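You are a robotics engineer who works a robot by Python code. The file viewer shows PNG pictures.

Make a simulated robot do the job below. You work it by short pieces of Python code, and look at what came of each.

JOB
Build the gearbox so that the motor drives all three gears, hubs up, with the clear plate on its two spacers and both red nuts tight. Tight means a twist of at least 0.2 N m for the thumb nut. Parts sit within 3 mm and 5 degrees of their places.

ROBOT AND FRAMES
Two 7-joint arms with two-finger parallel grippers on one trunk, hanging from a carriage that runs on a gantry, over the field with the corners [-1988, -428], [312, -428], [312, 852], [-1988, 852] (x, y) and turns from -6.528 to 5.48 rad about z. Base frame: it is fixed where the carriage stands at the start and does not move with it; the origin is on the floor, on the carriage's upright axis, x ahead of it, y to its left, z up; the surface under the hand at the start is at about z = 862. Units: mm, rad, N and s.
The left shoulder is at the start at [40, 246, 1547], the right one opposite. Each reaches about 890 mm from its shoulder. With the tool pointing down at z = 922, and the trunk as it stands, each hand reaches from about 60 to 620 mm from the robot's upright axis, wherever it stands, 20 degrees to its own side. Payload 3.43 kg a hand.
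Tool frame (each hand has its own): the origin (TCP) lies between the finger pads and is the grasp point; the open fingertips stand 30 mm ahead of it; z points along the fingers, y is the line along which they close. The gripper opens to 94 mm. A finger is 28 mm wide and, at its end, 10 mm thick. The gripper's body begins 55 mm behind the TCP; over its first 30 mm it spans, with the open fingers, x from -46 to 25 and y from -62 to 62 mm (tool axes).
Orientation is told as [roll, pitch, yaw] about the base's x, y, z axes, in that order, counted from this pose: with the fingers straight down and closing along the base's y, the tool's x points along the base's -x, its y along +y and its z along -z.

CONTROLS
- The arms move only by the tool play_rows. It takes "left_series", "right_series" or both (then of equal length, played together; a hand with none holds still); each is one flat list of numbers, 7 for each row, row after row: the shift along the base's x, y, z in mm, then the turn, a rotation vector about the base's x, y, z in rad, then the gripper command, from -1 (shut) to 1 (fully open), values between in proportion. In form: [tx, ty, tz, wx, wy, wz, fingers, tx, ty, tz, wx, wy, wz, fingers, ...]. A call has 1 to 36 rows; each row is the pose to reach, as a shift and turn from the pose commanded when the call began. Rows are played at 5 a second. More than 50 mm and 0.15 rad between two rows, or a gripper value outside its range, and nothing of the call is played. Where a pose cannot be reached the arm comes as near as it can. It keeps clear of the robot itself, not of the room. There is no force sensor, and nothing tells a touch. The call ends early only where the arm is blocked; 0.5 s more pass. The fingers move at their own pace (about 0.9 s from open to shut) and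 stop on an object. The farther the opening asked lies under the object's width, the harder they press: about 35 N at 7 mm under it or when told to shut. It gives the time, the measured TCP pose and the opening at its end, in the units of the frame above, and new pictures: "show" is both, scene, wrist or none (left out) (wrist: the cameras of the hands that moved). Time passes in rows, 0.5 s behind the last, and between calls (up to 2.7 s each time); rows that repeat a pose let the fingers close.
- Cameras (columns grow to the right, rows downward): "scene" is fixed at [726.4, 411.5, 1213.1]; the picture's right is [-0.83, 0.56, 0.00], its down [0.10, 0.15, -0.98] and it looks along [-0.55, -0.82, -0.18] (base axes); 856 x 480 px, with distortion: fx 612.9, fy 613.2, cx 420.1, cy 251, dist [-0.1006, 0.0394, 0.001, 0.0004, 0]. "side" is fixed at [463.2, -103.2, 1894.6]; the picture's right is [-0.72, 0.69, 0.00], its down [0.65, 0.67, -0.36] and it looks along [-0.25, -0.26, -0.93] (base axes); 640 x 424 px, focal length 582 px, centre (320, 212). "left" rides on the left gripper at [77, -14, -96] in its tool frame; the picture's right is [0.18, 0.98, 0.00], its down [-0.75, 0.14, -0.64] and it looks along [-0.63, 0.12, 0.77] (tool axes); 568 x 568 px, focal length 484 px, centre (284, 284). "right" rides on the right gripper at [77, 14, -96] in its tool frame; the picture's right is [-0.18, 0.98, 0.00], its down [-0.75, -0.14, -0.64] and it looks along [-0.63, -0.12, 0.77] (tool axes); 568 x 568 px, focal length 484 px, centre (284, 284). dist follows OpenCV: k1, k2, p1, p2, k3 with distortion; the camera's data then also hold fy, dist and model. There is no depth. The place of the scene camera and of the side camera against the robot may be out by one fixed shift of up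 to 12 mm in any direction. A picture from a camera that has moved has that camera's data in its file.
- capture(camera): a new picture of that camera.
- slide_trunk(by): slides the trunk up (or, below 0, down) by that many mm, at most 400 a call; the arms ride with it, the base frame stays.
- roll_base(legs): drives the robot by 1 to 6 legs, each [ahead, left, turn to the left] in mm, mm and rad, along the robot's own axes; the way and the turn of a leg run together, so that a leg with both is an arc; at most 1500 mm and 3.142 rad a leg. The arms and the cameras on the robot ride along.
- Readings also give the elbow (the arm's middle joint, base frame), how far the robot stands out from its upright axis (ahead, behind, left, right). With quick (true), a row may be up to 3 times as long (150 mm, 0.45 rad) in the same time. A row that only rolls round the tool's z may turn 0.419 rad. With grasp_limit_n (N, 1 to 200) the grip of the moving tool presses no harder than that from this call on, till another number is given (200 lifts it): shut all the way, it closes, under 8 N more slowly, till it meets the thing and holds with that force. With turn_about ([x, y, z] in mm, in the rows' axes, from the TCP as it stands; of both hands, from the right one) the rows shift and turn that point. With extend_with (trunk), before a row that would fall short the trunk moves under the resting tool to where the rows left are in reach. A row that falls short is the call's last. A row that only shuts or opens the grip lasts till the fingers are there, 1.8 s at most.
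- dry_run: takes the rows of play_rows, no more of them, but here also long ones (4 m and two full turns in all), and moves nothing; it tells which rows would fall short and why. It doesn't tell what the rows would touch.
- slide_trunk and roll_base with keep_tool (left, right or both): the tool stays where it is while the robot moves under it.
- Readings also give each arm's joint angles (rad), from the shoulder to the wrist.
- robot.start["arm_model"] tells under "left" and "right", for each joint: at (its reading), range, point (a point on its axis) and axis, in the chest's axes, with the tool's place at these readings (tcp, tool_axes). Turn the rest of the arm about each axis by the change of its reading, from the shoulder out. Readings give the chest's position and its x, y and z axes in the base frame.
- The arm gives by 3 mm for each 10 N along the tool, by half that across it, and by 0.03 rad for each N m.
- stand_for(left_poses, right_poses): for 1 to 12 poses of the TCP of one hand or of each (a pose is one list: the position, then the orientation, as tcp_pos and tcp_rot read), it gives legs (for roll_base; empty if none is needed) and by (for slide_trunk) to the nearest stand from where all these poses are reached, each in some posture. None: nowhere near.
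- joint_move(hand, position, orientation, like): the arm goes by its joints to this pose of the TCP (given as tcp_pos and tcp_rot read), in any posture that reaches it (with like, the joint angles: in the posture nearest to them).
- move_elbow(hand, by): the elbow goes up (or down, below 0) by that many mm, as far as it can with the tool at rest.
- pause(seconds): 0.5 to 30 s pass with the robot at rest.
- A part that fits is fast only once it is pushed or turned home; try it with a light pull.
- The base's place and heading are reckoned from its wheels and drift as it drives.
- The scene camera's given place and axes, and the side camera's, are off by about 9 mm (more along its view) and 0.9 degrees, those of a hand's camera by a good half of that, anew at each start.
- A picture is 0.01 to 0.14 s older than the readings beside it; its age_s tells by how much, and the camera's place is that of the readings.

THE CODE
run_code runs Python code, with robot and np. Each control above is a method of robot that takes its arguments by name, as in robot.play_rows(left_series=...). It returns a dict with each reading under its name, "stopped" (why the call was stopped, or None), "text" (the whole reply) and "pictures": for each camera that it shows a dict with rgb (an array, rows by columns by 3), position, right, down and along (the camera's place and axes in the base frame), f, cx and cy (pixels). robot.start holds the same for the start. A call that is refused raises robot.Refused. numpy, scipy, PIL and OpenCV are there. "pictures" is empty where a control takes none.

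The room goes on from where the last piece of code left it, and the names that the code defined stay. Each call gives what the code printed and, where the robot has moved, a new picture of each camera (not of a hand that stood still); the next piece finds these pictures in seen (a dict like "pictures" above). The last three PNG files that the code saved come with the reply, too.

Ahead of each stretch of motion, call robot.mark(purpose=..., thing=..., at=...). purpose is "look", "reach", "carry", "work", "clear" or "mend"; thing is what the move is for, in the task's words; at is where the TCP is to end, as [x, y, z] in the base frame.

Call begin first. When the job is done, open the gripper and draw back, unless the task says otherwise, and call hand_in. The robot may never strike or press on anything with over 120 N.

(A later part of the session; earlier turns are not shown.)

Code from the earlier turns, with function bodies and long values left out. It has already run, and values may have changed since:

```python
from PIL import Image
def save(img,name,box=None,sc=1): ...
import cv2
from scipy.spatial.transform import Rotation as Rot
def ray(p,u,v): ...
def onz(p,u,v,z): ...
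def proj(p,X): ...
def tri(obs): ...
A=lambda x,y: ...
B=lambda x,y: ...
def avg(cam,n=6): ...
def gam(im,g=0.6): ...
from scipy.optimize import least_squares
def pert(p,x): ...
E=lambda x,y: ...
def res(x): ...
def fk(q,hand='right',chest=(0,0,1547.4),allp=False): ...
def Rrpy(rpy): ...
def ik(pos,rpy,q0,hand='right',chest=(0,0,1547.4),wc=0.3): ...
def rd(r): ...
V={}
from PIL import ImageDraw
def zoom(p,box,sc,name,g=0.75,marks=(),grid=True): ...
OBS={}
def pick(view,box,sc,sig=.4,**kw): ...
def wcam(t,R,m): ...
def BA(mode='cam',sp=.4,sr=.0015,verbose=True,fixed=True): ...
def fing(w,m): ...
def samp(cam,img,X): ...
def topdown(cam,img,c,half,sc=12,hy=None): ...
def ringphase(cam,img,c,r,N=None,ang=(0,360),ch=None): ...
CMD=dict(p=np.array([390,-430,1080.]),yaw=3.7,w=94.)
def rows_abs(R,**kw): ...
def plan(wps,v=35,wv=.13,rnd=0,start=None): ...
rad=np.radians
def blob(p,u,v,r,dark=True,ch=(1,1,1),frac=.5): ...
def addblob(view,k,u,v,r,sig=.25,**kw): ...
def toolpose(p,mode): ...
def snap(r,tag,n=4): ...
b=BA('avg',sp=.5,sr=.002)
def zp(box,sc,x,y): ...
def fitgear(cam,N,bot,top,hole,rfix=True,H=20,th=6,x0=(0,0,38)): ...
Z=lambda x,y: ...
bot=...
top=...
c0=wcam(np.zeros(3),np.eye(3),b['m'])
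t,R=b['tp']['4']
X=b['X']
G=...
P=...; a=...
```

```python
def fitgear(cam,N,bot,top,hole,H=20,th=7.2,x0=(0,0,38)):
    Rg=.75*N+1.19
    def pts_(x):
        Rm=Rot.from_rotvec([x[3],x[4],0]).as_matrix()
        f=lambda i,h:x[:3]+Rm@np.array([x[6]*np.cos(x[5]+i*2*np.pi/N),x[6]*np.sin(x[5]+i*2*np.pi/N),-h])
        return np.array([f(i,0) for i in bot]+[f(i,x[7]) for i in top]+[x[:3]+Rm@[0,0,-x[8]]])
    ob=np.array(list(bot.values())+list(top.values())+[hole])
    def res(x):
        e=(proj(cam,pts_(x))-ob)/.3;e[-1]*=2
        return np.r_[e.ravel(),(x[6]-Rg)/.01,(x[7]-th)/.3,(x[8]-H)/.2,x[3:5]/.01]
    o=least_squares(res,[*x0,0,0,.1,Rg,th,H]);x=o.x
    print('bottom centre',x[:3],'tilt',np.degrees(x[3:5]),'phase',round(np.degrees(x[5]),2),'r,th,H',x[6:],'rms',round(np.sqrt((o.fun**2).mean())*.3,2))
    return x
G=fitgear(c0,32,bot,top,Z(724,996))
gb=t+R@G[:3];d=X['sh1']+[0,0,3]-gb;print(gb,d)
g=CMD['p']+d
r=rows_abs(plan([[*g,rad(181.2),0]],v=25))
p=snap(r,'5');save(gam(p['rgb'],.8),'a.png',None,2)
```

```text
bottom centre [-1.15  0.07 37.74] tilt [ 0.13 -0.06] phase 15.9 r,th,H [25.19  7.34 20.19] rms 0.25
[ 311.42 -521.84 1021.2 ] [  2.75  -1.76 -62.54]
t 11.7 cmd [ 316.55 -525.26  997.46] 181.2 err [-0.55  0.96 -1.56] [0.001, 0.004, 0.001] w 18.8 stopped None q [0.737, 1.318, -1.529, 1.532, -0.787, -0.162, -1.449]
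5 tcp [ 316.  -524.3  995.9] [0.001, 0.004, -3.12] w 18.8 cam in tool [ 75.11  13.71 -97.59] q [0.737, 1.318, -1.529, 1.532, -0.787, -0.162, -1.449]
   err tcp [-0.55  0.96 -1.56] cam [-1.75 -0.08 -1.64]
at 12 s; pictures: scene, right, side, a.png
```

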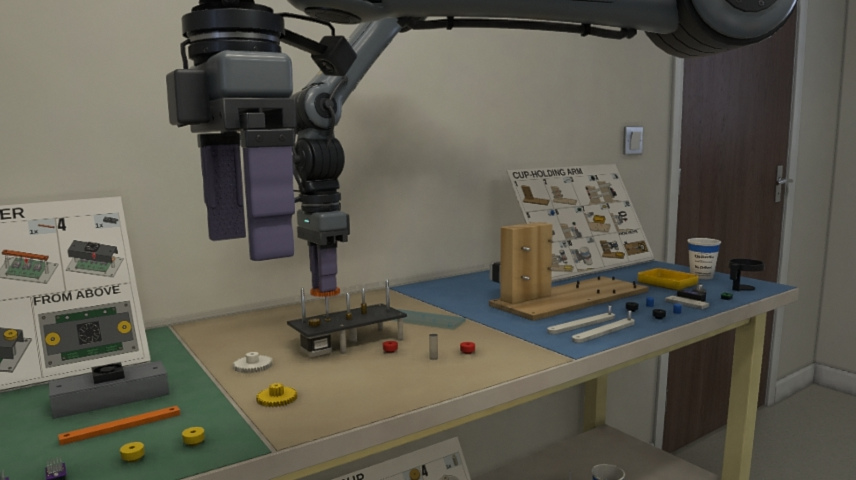

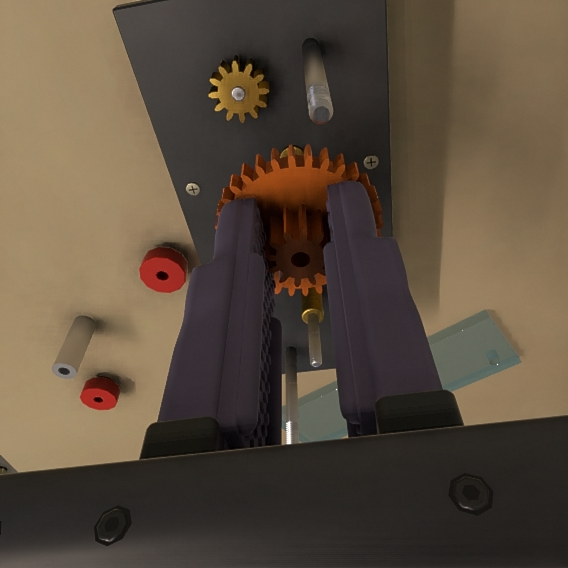

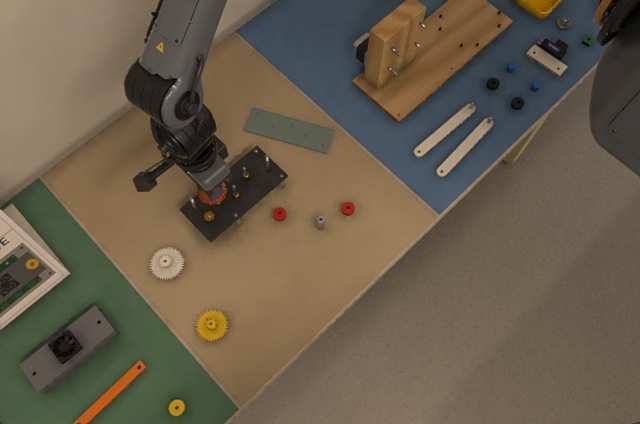

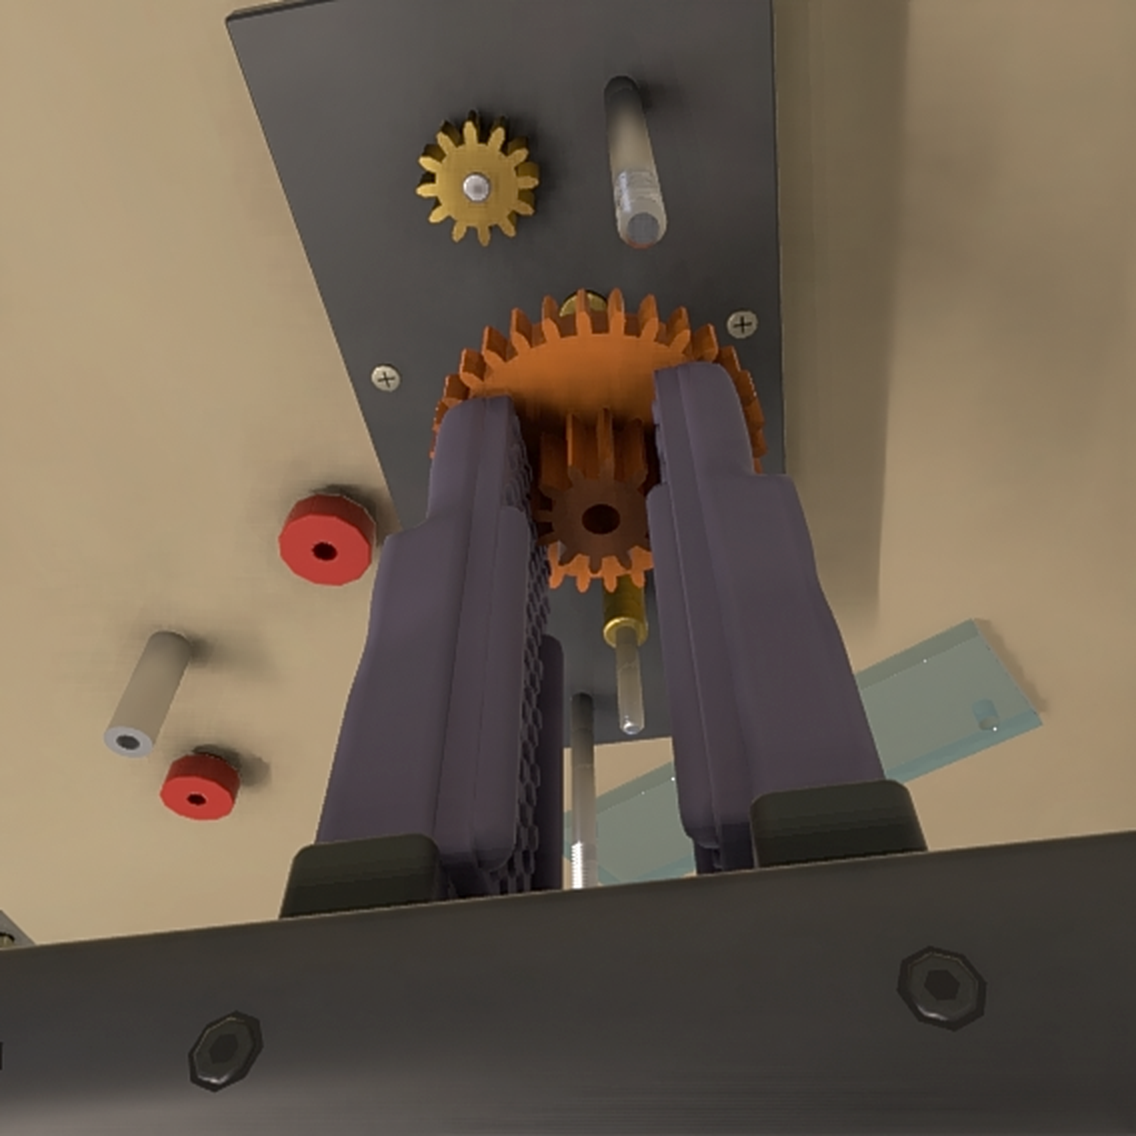

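```python
def camof(view,b): return b['cams'][view] if view in b['cams'] else wcam(*toolpose(V[view],'avg'),b['m'])
def track(view,k,ref,b,half=4,srch=3,sig=.25,thr=.75,add=True):
    z=b['X'][k][2];cr=b['cams'][ref];cv_=camof(view,b)
    c=onz(cr,*OBS[ref][k][:2],z);S=10
    T=topdown(cr,V[ref]['rgb'],c,half,S).astype(np.float32);I=topdown(cv_,V[view]['rgb'],c,half+srch,S).astype(np.float32)
    M=cv2.matchTemplate(I,T,cv2.TM_CCOEFF_NORMED);iy,ix=np.unravel_index(M.argmax(),M.shape)
    q=c+[(ix-srch*S)/S,-(iy-srch*S)/S,0];uv=proj(cv_,q)
    ok=M.max()>thr and 0<ix<M.shape[1]-1 and 0<iy<M.shape[0]-1
    print(view,k,uv,'ncc %.2f'%M.max(),'shift',q[:2]-c[:2],'' if ok else 'REJECTED')
    if ok and add: OBS.setdefault(view,{})[k]=(uv[0],uv[1],sig)
def patches(view,ks,b,name,h=14,sc=12,g=.75,cols=4):
    p=V[view];tiles=[];cam=camof(view,b)
    for k in ks:
        uv=np.array(OBS[view][k][:2]) if k in OBS.get(view,{}) else proj(cam,b['X'][k])
        u0,v0=int(uv[0])-h,int(uv[1])-h
        im=Image.fromarray(gam(p['rgb'],g)).crop((u0,v0,u0+2*h,v0+2*h)).resize((2*h*sc,2*h*sc),Image.BICUBIC);d=ImageDraw.Draw(im)
        x,y=(uv-[u0,v0]+.5)*sc;d.line([x-6,y,x+6,y],fill=(0,255,0));d.line([x,y-6,x,y+6],fill=(0,255,0));d.text((3,3),f'{k} {uv[0]:.1f},{uv[1]:.1f}',fill=(0,255,255))
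        tiles.append(np.array(im));PT[view,k]=(u0,v0,sc,(len(tiles)-1)%cols*2*h*sc,(len(tiles)-1)//cols*2*h*sc)
    while len(tiles)%cols: tiles.append(0*tiles[0])
    save(np.vstack([np.hstack(tiles[i:i+cols]) for i in range(0,len(tiles),cols)]),name)
PT={}
def ppick(view,sig=.3,**kw):
    for k,(x,y) in kw.items():
        u0,v0,sc,ox,oy=PT[view,k];OBS.setdefault(view,{})[k]=(u0+(x-ox)/sc-.5,v0+(y-oy)/sc-.5,sig)
for k in('scr1','scr4','motor','nut1','nut2','sp','postA'): track('5',k,'4',b,half={'nut1':6,'nut2':6,'sp':5}.get(k,3.5))
patches('5',['scr1','scr4','motor','postA','nut1','sp','nut2','sh3','col3','pbA','c1','pbB'],b,'a.png')
```

```text
5 scr1 [192.31 188.9 ] ncc 0.98 shift [-1.4  0.4] 
5 scr4 [370.59 161.75] ncc 0.95 shift [-1.4 -0.2] 
5 motor [237.71  92.97] ncc 0.85 shift [-1.1  0.2] 
5 nut1 [161.7  275.21] ncc 0.99 shift [-1.6  0.5] 
5 nut2 [ 97.88 399.33] ncc 0.99 shift [-2.   0.7] 
5 sp [ 63.47 370.58] ncc 0.99 shift [-2.  1.] 
5 postA [320.8  112.56] ncc 0.80 shift [-1.1 -0.1]
at 12 s; pictures: a.png
```

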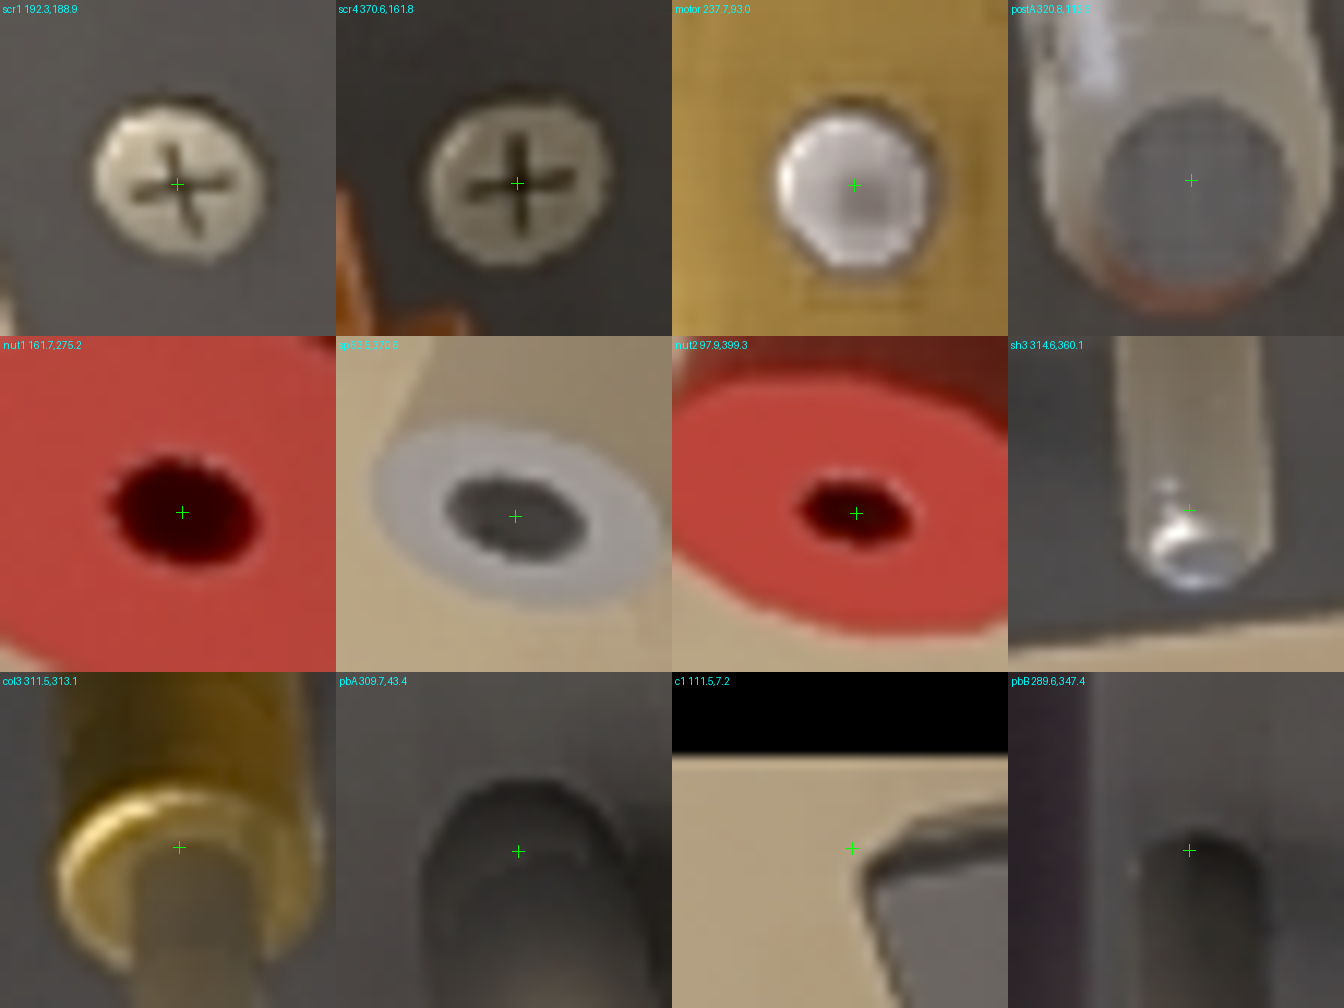

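```python
ppick('5',postA=(1196,194),sh3=(1202,559),col3=(190,885));ppick('5',sig=.6,pbA=(523,882),c1=(876,888),pbB=(1202,878))
b=BA('avg',sp=.6,sr=.002);X=b['X']
c0=wcam(np.zeros(3),np.eye(3),b['m']);G=fitgear(c0,32,bot,top,Z(724,996))
t,R=b['tp']['5'];gb=t+R@G[:3];print('gear',gb,'to shaft',X['sh1']-gb,'axis',R@Rot.from_rotvec([G[3],G[4],0]).as_matrix()[:,2]*100, 'tcp-cmd',t-CMD['p'])
def wang(R,th): v=R@[np.cos(th),np.sin(th),0];return np.degrees(np.arctan2(v[1],v[0]))
print('phase',wang(R,G[5])%11.25,ringphase(b['cams']['5'],V['5']['rgb'],[*X['motor'][:2],X['motor'][2]-.5],9),np.degrees(np.arctan2(*(X['motor']-X['sh1'])[1::-1])))
```

```text
avg cost 29.5 mount [ 4.2  -2.83  5.28] [ 0.05 -0.52  0.16] -0.0005 +- [0.43 0.36 0.57] [0.09 0.1  0.17]
1 rms 0.18 {}
0 rms 0.16 {}
sc rms 0.47 {}
sd rms 0.38 {}
2 rms 0.07 {}
4 rms 0.14 {}
5 rms 0.18 {}
1 [ 0.72 -0.23  0.13] [-0.21 -0.54  0.42]
0 [-0.08 -0.16 -0.14] [-0.12  0.71  0.23]
2 [-0.48  0.52  0.77] [-0.17  1.11 -0.15]
4 [-0.7  -0.23  0.03] [ 0.05  0.29 -0.61]
5 [ 0.54  0.12 -0.98] [0.01 0.86 0.01]
c1 [ 373.16 -474.4   910.13] [0.42 0.37 0.79]
c2 [ 185.16 -473.77  910.16] [0.92 0.69 0.79]
c3 [ 185.14 -560.59  910.15] [0.99 0.79 0.79]
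c4 [ 373.19 -561.19  910.14] [0.6  0.56 0.79]
col1 [ 313.99 -523.52  912.01] [0.51 0.38 0.9 ]
col2 [ 281.35 -508.07  920.39] [0.66 0.48 0.99]
col3 [ 244.3  -521.55  928.06] [0.71 0.48 0.81]
matA [ 519.6  -821.48  862.5 ] [2.73 4.37 1.85]
matB [  18.54 -816.8   862.21] [3.75 4.62 1.88]
matC [ 520.9  -230.06  861.4 ] [1.86 2.66 1.69]
matD [  21.05 -232.5   862.65] [2.04 1.81 1.38]
motor [ 344.2  -509.53  919.95] [0.45 0.36 0.85]
nut1 [ 240.65 -439.14  877.51] [0.67 0.51 0.9 ]
nut2 [ 139.95 -357.94  877.71] [1.13 0.97 1.06]
orange [ 379.78 -423.35  881.65] [0.48 0.39 1.03]
pbA [ 352.03 -535.64  910.17] [0.46 0.38 0.79]
pbB [ 204.11 -505.31  910.15] [0.79 0.58 0.79]
postA [ 352.   -535.62  969.75] [0.45 0.37 0.68]
postB [ 204.1  -505.28  969.7 ] [0.79 0.58 0.68]
scr1 [ 307.14 -481.41  910.98] [0.48 0.37 0.77]
scr2 [ 194.27 -481.18  910.97] [0.87 0.66 0.78]
scr3 [ 194.22 -553.17  910.97] [0.94 0.74 0.78]
scr4 [ 307.05 -553.34  910.98] [0.54 0.43 0.78]
sh1 [ 313.96 -523.53  956.06] [0.5  0.38 0.72]
sh2 [ 281.35 -508.07  956.07] [0.65 0.48 0.72]
sh3 [ 244.3  -521.57  956.07] [0.71 0.48 0.72]
sp [ 199.72 -370.2   902.2 ] [0.92 0.83 0.97]
white [ 453.13 -513.37  882.02] [0.49 0.57 1.2 ]
yellow [ 466.81 -369.13  881.93] [0.71 0.64 1.34]
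bottom centre [-1.13  0.06 37.71] tilt [ 0.15 -0.08] phase 15.94 r,th,H [25.19  7.35 20.19] rms 0.25
gear [ 314.89 -524.85  957.16] to shaft [-0.93  1.32 -1.1 ] axis [   0.06    0.08 -100.  ] tcp-cmd [-0.61  0.56 -2.58]
phase 7.830076190541295 (12, np.float64(25.14), np.float64(67.5)) 24.843986933166068
at 12 s; pictures: none, as the robot has not moved
```

```python
c=CMD['p']+[-.93,1.32,0];y=CMD['yaw']
r=rows_abs([[*c,y,0],[*(c-[0,0,1]),y,0],[*(c-[0,0,4.5]),y,0],[*(c-[0,0,9]),y,0]])
p=snap(r,'6');save(gam(p['rgb'],.7),'a.png',(150,20,450,320),4)
def loc(view,b,sp=1.,sr=.003):
    t0,R0_=toolpose(V[view],'avg');ks=[k for k in OBS[view] if k in b['X']];ob=np.array([OBS[view][k] for k in ks]);P=np.array([b['X'][k] for k in ks])
    f=lambda x:(t0+x[:3],Rot.from_rotvec(x[3:]).as_matrix()@R0_)
    o=least_squares(lambda x:np.r_[((proj(wcam(*f(x),b['m']),P)-ob[:,:2])/ob[:,2:]).ravel(),x[:3]/sp,x[3:]/sr],np.zeros(6),loss='soft_l1',x_scale='jac')
    t,R=f(o.x);b['tp'][view]=(t,R);b['cams'][view]=wcam(t,R,b['m'])
    print('loc',view,t,'tcp-cmd',t-V[view]['cmd'],'rms %.2f'%np.sqrt((o.fun[:-6]**2).mean()),'n',len(ks));return t,R
for k in('scr1','scr4','motor','nut1','nut2','sp','postA','col3'): track('6',k,'5',b,half={'nut1':6,'nut2':6,'sp':5,'col3':6}.get(k,3.5))
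t,R=loc('6',b);print('gear',t+R@G[:3],X['sh1'],blob(p,300,259,14,ch=(1,0,0)),blob(V['5'],300,259,14,ch=(1,0,0)))
```

```text
t 12.8 cmd [ 315.62 -523.94  988.46] 181.2 err [-0.72  0.24 -1.36] [0.001, 0.002, 0.001] w 18.8 stopped None q [0.728, 1.302, -1.532, 1.515, -0.777, -0.162, -1.452]
6 tcp [ 314.9 -523.7  987.1] [0.001, 0.002, -3.12] w 18.8 cam in tool [ 76.03  13.14 -98.04] q [0.728, 1.302, -1.532, 1.515, -0.777, -0.162, -1.452]
   err tcp [-0.72  0.24 -1.36] cam [-1.04 -0.03 -0.95]
6 scr1 [193.16 192.81] ncc 0.98 shift [ 0.9 -1.2] 
6 scr4 [375.75 164.88] ncc 0.95 shift [ 1.  -0.1] 
6 motor [239.95  95.02] ncc 0.96 shift [ 0.4 -0.8] 
6 nut1 [161.61 279.55] ncc 0.99 shift [ 1.4 -1.4] 
6 nut2 [ 97.07 404.49] ncc 0.98 shift [ 2.3 -2.2] 
6 sp [ 62.11 376.41] ncc 0.99 shift [ 2.  -2.5] 
6 postA [327.25 117.25] ncc 0.96 shift [ 0.7 -0.3] 
6 col3 [315.64 322.46] ncc 0.97 shift [ 2.  -0.6] 
loc 6 [ 315.03 -523.4   989.69] tcp-cmd [-0.59  0.53  1.23] rms 0.35 n 8
gear [ 313.96 -523.56  951.98] [ 313.96 -523.53  956.06] (np.float64(299.95), np.float64(259.13), np.float64(16.53)) (np.float64(300.13), np.float64(259.12), np.float64(16.68))
at 13 s; pictures: scene, right, side, a.png
```

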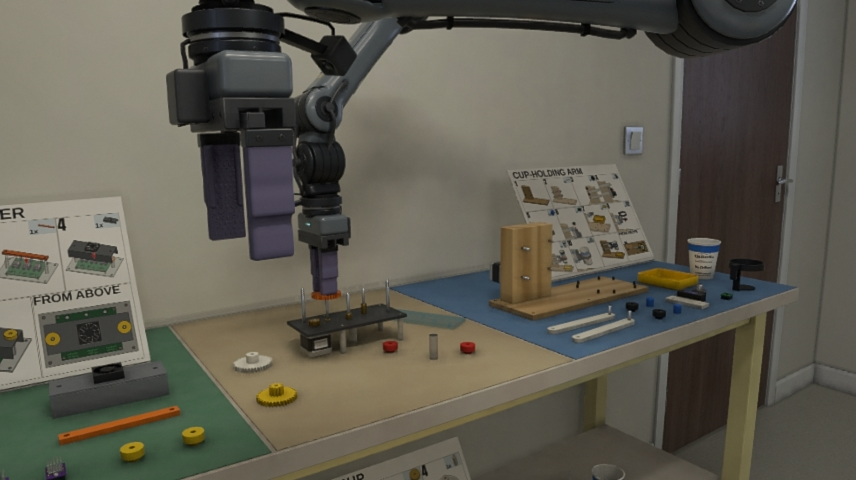

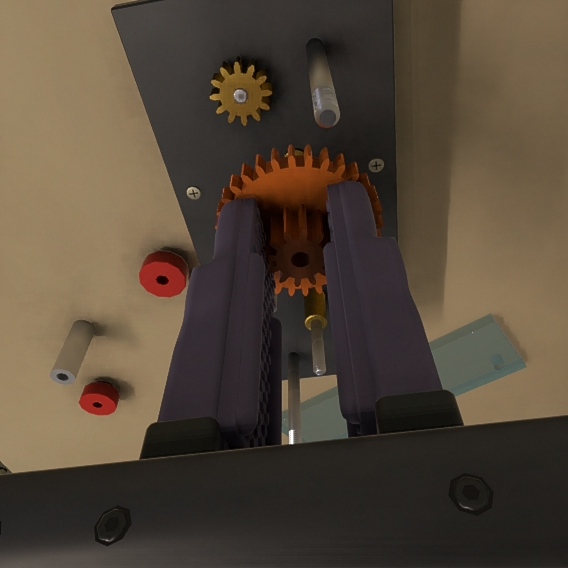

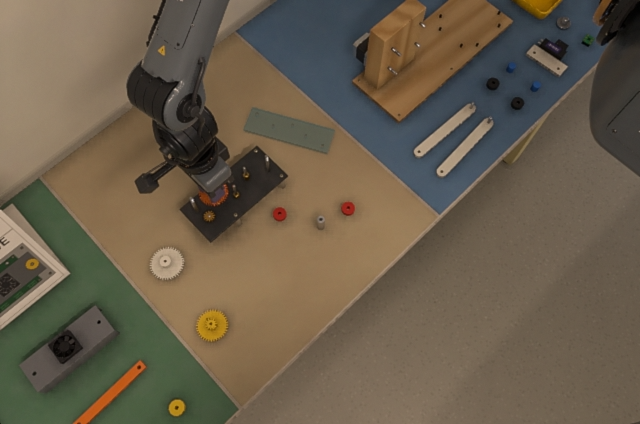

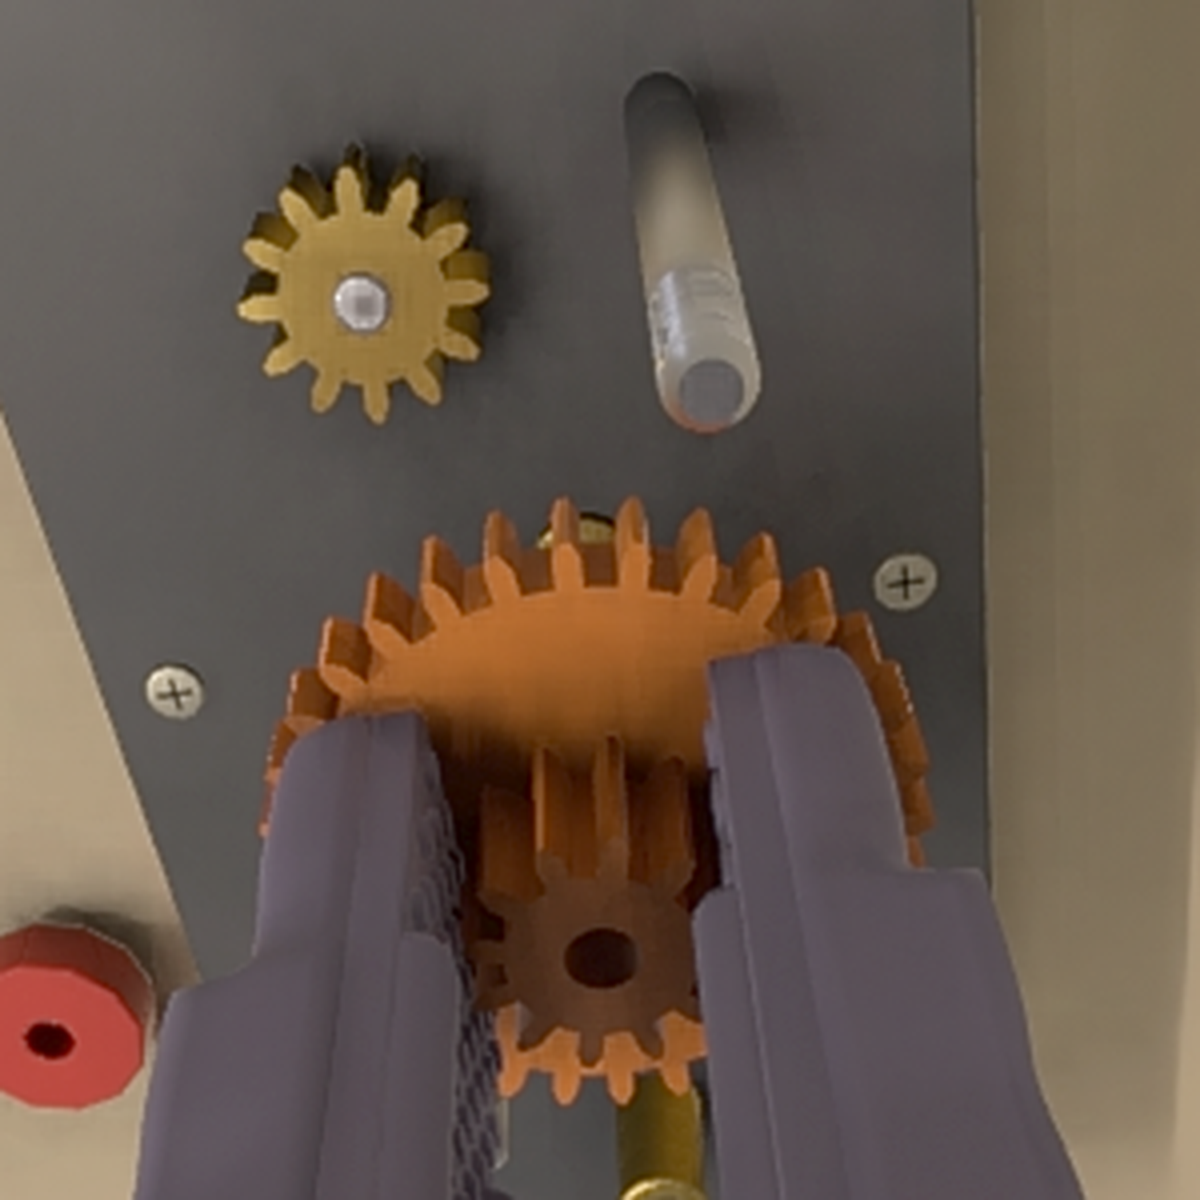

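```python
for v in('5','6'):
    t,R=loc(v,b,sp=5,sr=.01);print(Rot.from_matrix(R@Rrpy(V[v]['rpy']).T).as_rotvec()*1000,'gear',t+R@G[:3])
    print({k:np.round(proj(b['cams'][v],b['X'][k])-OBS[v][k][:2],2).tolist() for k in OBS[v]})
print(fk(V['5']['q'])[0],fk(V['6']['q'])[0],r['chest position'])
sc6=avg('scene');zoom(sc6,(290,265,380,335),14,'a.png',.7,marks=[proj(b['cams']['sc'],X[k]) for k in('sh1','sh2','sh3','postA')]+[proj(b['cams']['sc'],t+R@G[:3])])
p=avg('right');print(blob(p,193,192.8,9,dark=False),blob(V['6'],193,192.8,9,dark=False))
```

```text
loc 5 [ 315.93 -524.69  994.8 ] tcp-cmd [-0.62  0.57 -2.66] rms 0.34 n 12
[-0.99  2.35  0.51] gear [ 314.87 -524.84  957.09]
{'scr1': [0.04, -0.05], 'scr4': [0.04, -0.05], 'motor': [0.05, 0.08], 'nut1': [-0.02, 0.05], 'nut2': [-0.03, -0.02], 'sp': [0.01, 0.0], 'postA': [-0.06, -0.04], 'sh3': [-0.03, -0.04], 'col3': [0.06, -0.01], 'pbA': [0.37, 0.39], 'c1': [-0.71, 0.01], 'pbB': [-0.24, 0.01]}
loc 6 [ 315.04 -523.4   989.75] tcp-cmd [-0.57  0.54  1.29] rms 0.34 n 8
[-1.05  0.39 -0.14] gear [ 313.98 -523.56  952.03]
{'scr1': [-0.11, -0.01], 'scr4': [-0.02, 0.14], 'motor': [-0.12, 0.03], 'nut1': [0.13, 0.09], 'nut2': [0.08, -0.04], 'sp': [-0.08, -0.07], 'postA': [0.11, -0.06], 'col3': [0.01, -0.06]}
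[ 316.35 -525.05  994.26] [ 315.89 -523.28  987.28] [-0.1, -1.3, 1548.2]
(np.float64(192.65), np.float64(192.19), np.float64(11.4)) (np.float64(192.65), np.float64(192.19), np.float64(11.4))
at 13 s; pictures: a.png
```

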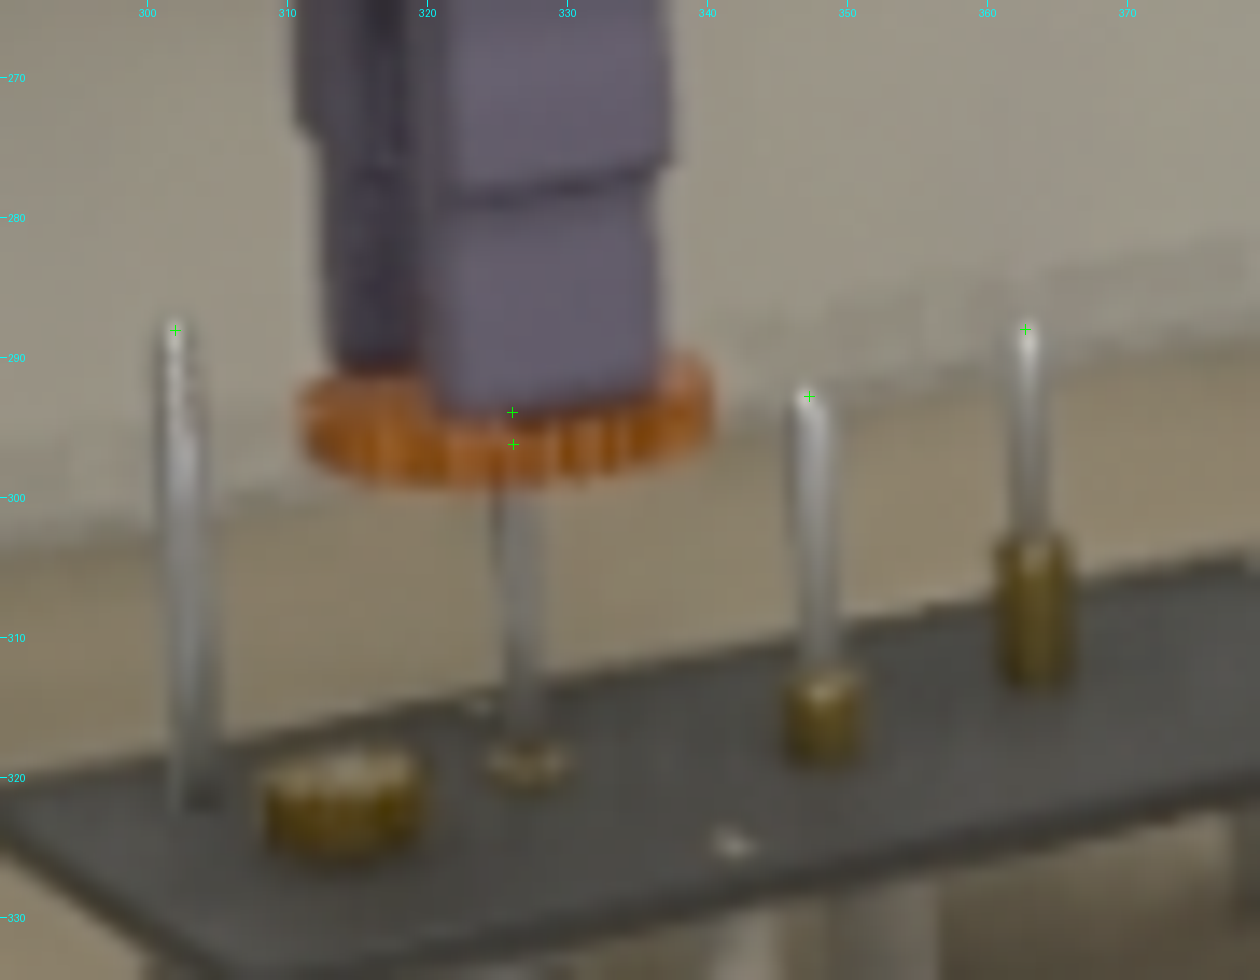

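```python
HALF={'nut1':6,'nut2':6,'sp':5,'col3':6,'col2':6,'col1':6}
import io,contextlib
def autoloc(view,ref,ks=None,quiet=True,srch=4):
    OBS.pop(view,None);b['cams'].pop(view,None)
    ks=ks or [k for k in OBS[ref] if k in b['X'] and not k.startswith(('pb','c1','c2','c3','c4','mat'))]
    f=io.StringIO()
    with contextlib.redirect_stdout(f):
        for k in ks: track(view,k,ref,b,half=HALF.get(k,3.5),srch=srch,thr=.8)
    if not quiet: print(f.getvalue())
    t,R=loc(view,b,sp=2,sr=.003)
    bad=[k for k in OBS[view] if np.abs(proj(b['cams'][view],b['X'][k])-OBS[view][k][:2]).max()>.9]
    if bad:
        print('drop',bad)
        for k in bad: OBS[view].pop(k)
        t,R=loc(view,b,sp=2,sr=.003)
    print('  used',list(OBS[view]));return t,R
c=CMD['p'].copy()
r=rows_abs([[*(c-[0,0,2.5]),y,0],[*(c-[0,0,5]),y,0]]);print(r['chest position'])
p=snap(r,'7');t,R=autoloc('7','6');print('gear',t+R@G[:3],blob(p,300,259,14,ch=(1,0,0)))
```

```text
t 13.6 cmd [ 315.62 -523.94  983.46] 181.2 err [0.18 0.54 1.54] [0.002, 0.004, -0.0] w 18.8 stopped None q [0.721, 1.295, -1.534, 1.504, -0.764, -0.161, -1.456]
[0.0, -1.3, 1548.2]
7 tcp [ 315.8 -523.4  985. ] [0.002, 0.004, -3.121] w 18.8 cam in tool [ 75.05  12.63 -96.88] q [0.721, 1.295, -1.534, 1.504, -0.764, -0.161, -1.456]
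   err tcp [0.18 0.54 1.54] cam [-1.08  0.7   0.74]
loc 7 [ 315.01 -523.35  984.45] tcp-cmd [-0.6   0.59  0.99] rms 0.35 n 8
  used ['scr1', 'scr4', 'motor', 'nut1', 'nut2', 'sp', 'postA', 'col3']
gear [ 314.01 -523.49  946.73] (np.float64(300.0), np.float64(259.16), np.float64(16.35))
at 14 s; pictures: scene, right, side
```

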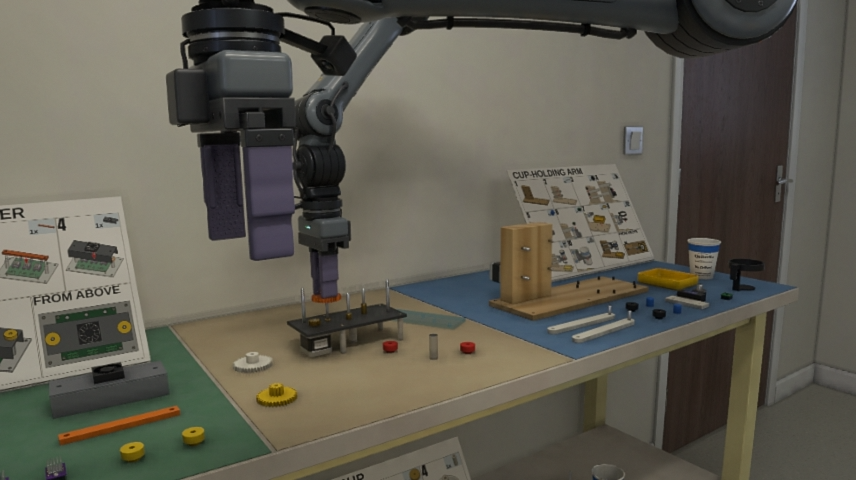

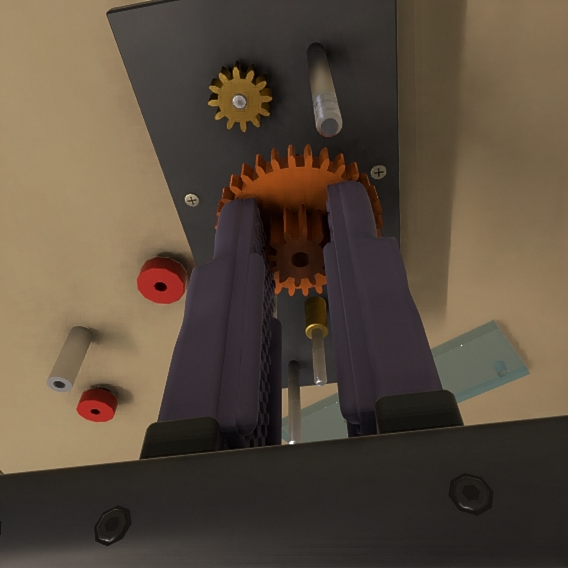

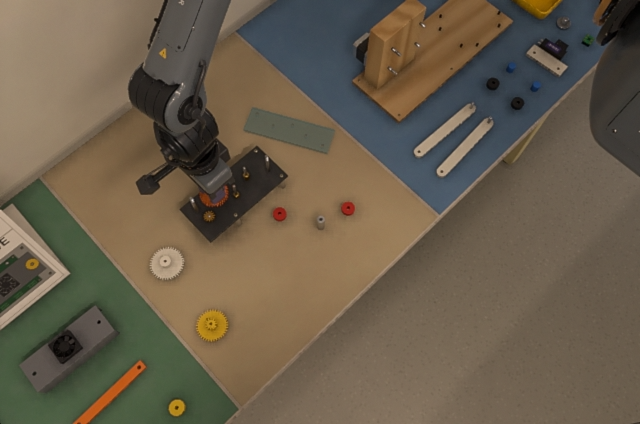

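```python
c=CMD['p'].copy()
r=rows_abs([[*(c-[0,0,d]),y,0] for d in(6,15,23,27,30,32.5,34.3)]);print(r['chest position'])
p=snap(r,'8');t,R=autoloc('8','7');print('gear',t+R@G[:3],X['col1'])
save(gam(p['rgb'],.7),'a.png',(150,60,450,360),4)
```

```text
t 15.2 cmd [ 315.62 -523.94  949.16] 181.2 err [-0.52  1.44  0.14] [0.0, 0.0, 0.003] w 18.8 stopped None q [0.681, 1.213, -1.55, 1.388, -0.709, -0.14, -1.485]
[-0.2, -1.3, 1548.2]
8 tcp [ 315.1 -522.5  949.3] [0.0, 0.0, -3.118] w 18.8 cam in tool [ 75.37  14.88 -98.  ] q [0.681, 1.213, -1.55, 1.388, -0.709, -0.14, -1.485]
   err tcp [-0.52  1.44  0.14] cam [-1.13 -0.55  0.26]
loc 8 [ 315.09 -523.34  950.11] tcp-cmd [-0.53  0.59  0.95] rms 0.72 n 8
  used ['scr1', 'scr4', 'motor', 'nut1', 'nut2', 'sp', 'postA', 'col3']
gear [ 313.97 -523.48  912.4 ] [ 313.99 -523.52  912.01]
at 15 s; pictures: scene, right, side, a.png
```

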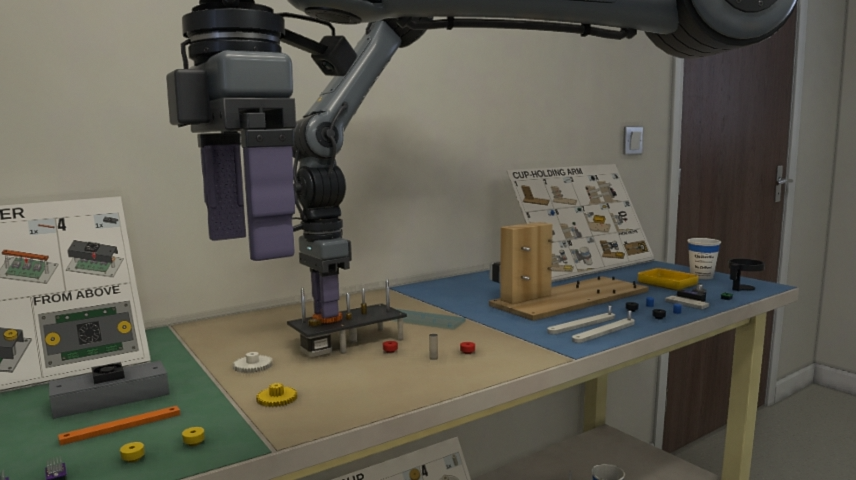

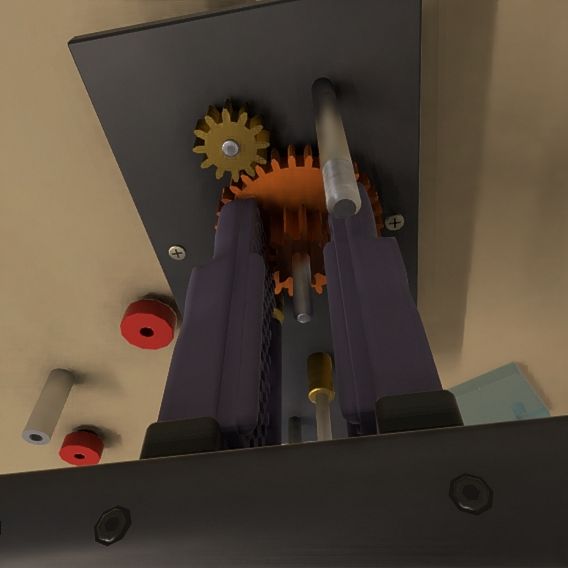

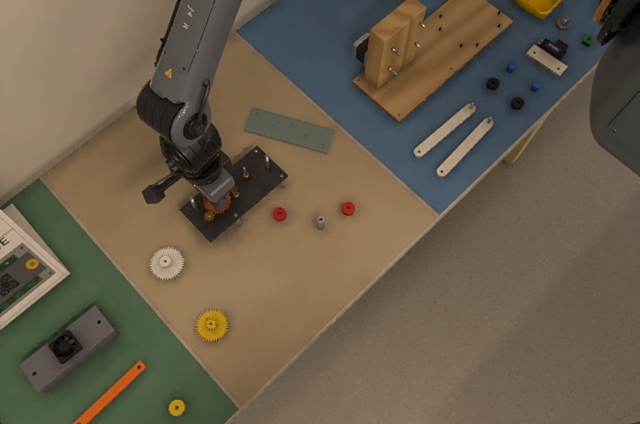

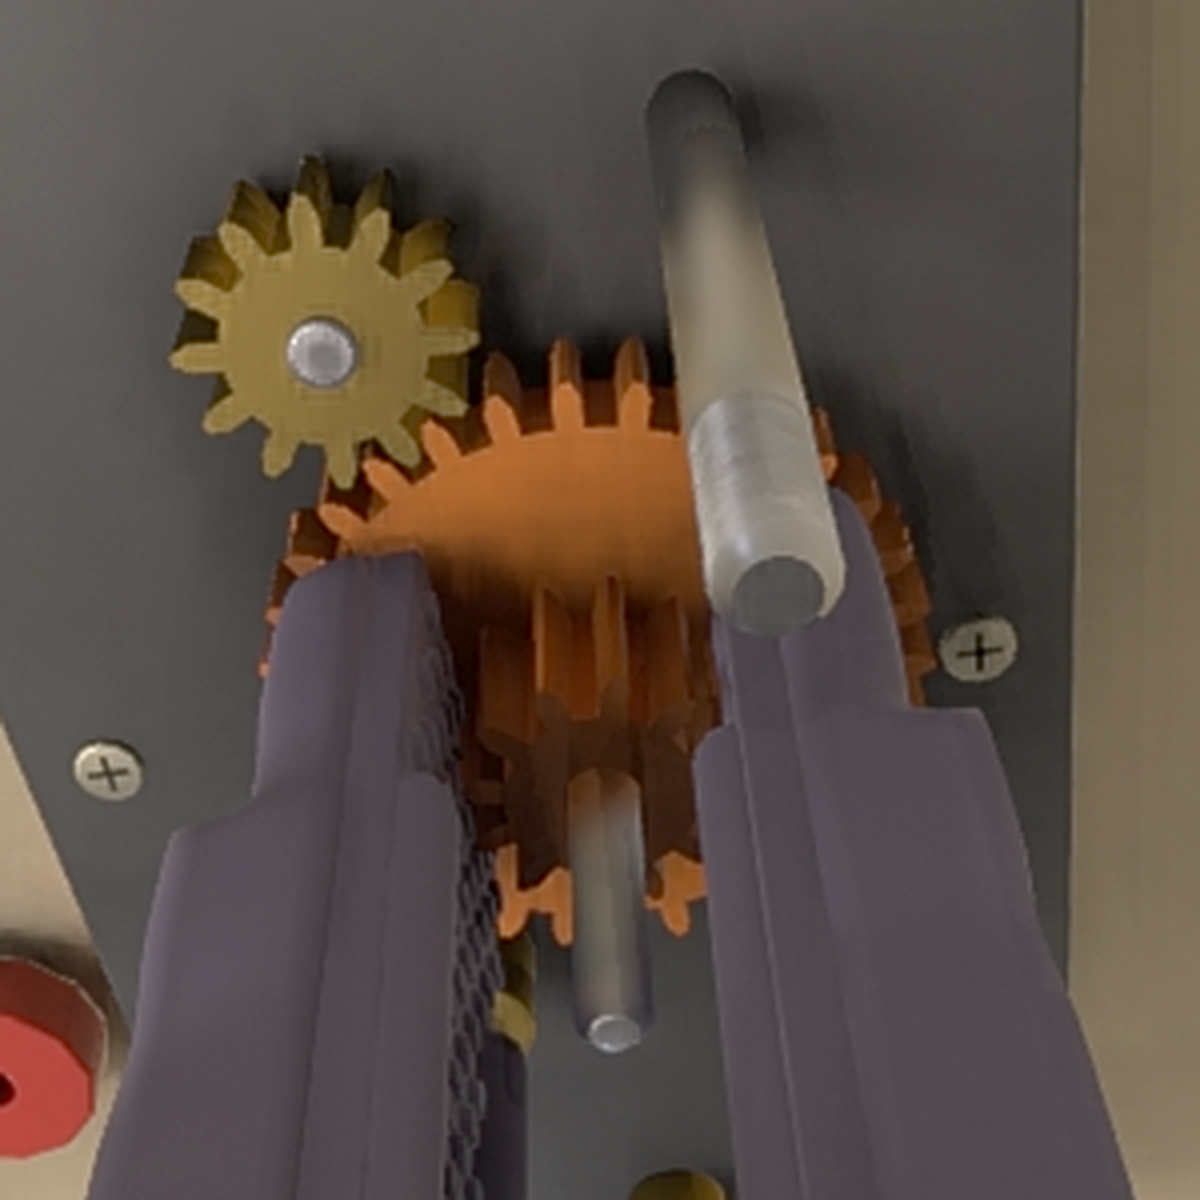

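```python
c=CMD['p'].copy()
robot.mark(purpose='clear',thing='orange gear',at=[c[0],c[1],1010])
r=rows_abs([[*c,y,30]])
robot.mark(purpose='reach',thing='yellow gear',at=[467,-369.5,899])
r=rows_abs(plan([[c[0],c[1],1018,y,34],[440,-400,1010,rad(181.7),38],[467.5,-369.8,975,rad(181.7),38],[467.5,-369.8,932,rad(181.7),38]],rnd=.6))
```

```text
t 15.9 cmd [ 315.62 -523.94  949.16] 181.2 err [0.28 0.44 0.14] [-0.002, 0.0, 0.003] w 29.9 stopped None q [0.681, 1.213, -1.55, 1.384, -0.709, -0.136, -1.487]
t 18.6 cmd [ 467.5 -369.8  932. ] 181.7 err [-0.1 -2.9  0.6] [-0.002, 0.004, 0.001] w 37.8 stopped None q [0.862, 0.719, -1.513, 1.028, -0.927, -0.223, -1.382]
at 19 s; pictures: scene, right, side
```

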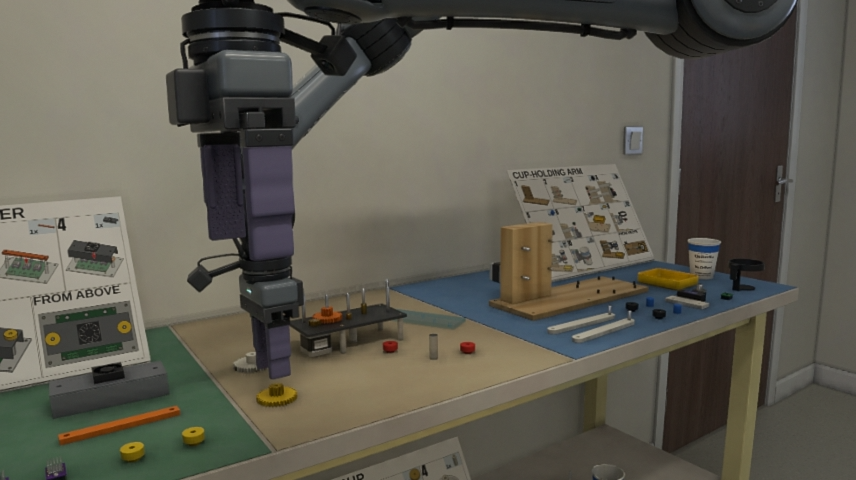

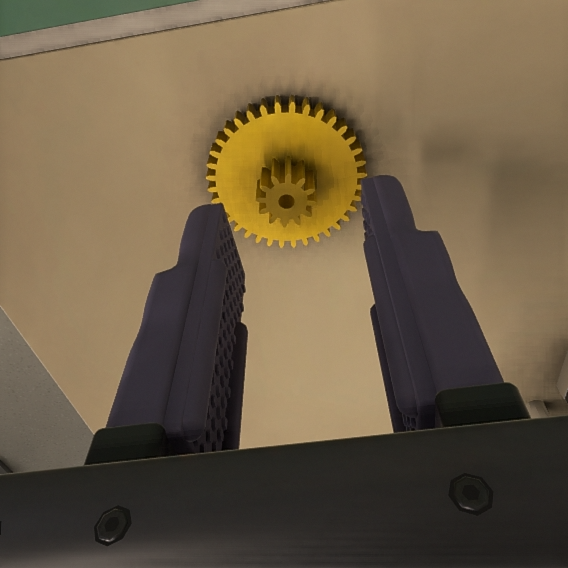

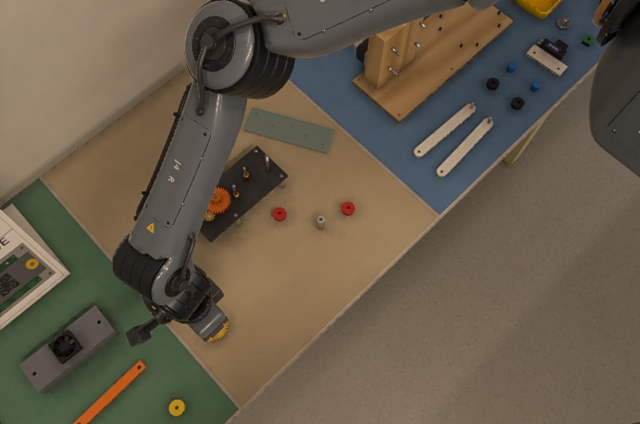

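```python
p=snap(r,'9');cam=camof('9',b);uv=proj(cam,X['yellow']);print(uv)
addblob('9','yellow',*uv,12)
t,R=toolpose(p,'avg');h=onz(cam,*OBS['9']['yellow'][:2],881.8);print('hub',h,'rel',h-t)
print([ringphase(cam,p['rgb'],[*h[:2],869],r_,36,ch=[1,1,-1]) for r_ in(26.5,27.3)],ringphase(cam,p['rgb'],h,9,12,ch=[1,1,0]))
zoom(p,(200,70,400,260),6,'a.png')
```

```text
9 tcp [ 467.4 -372.7  932.6] [-0.002, 0.004, -3.111] w 37.8 cam in tool [ 75.73  12.52 -96.22] q [0.862, 0.719, -1.513, 1.028, -0.927, -0.223, -1.382]
   err tcp [-0.1 -2.9  0.6] cam [-0.47 -2.46 -1.02]
[287.16 199.83]
9 yellow (np.float64(286.02), np.float64(201.13), np.float64(14.88)) None
hub [ 466.31 -368.66  881.8 ] rel [ -0.91   3.82 -49.99]
[(36, np.float64(7.07), np.float64(48.3)), (36, np.float64(7.08), np.float64(43.1))] (12, np.float64(18.06), np.float64(6.9))
at 19 s; pictures: a.png
```

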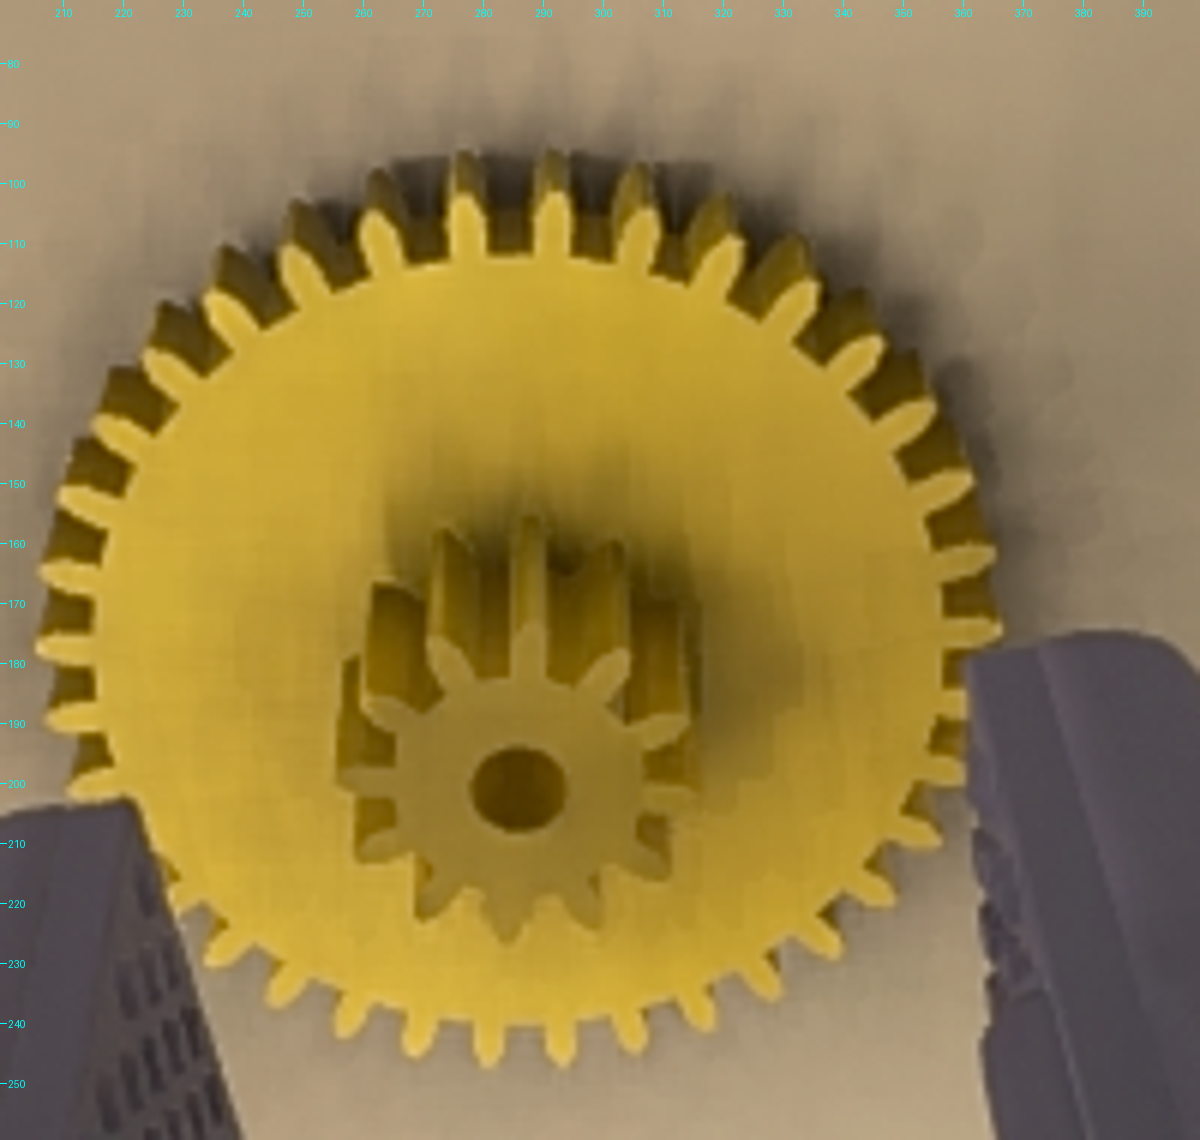

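```python
g=CMD['p']+[-.9,3.0,-32.3];y=rad(182.0)
robot.mark(purpose='reach',thing='yellow gear',at=g.tolist())
r=rows_abs([[g[0],g[1],g[2]+22,y,35],[g[0],g[1],g[2]+7,y,32],[*g,y,30],[*g,y,30],[*g,y,0]])
p=snap(r,'10')
if 16<r['right_gripper_width']<22:
    robot.mark(purpose='carry',thing='yellow gear',at=[282,-508.5,958])
    r=rows_abs(plan([[g[0],g[1],960,y,0],[380,-420,1022,rad(181),0],[283,-508.6,1022,rad(180.6),0],[283,-508.6,1000,rad(180.6),0]],rnd=.6))
```

```text
t 20.0 cmd [ 466.6 -366.8  899.7] 182.0 err [ 0.1 -1.5  0.4] [0.0, 0.003, 0.001] w 18.7 stopped None q [0.831, 0.635, -1.536, 0.883, -0.867, -0.18, -1.438]
10 tcp [ 466.7 -368.3  900.1] [0.0, 0.003, -3.106] w 18.7 cam in tool [ 75.25  13.58 -96.37] q [0.831, 0.635, -1.536, 0.883, -0.867, -0.18, -1.438]
   err tcp [ 0.1 -1.5  0.4] cam [-1.01 -2.08 -0.83]
t 22.7 cmd [ 283.  -508.6 1000. ] 180.6 err [0.  1.1 1.1] [0.001, 0.002, 0.001] w 18.7 stopped None q [0.665, 1.389, -1.508, 1.674, -0.747, -0.22, -1.398]
at 23 s; pictures: scene, right, side
```

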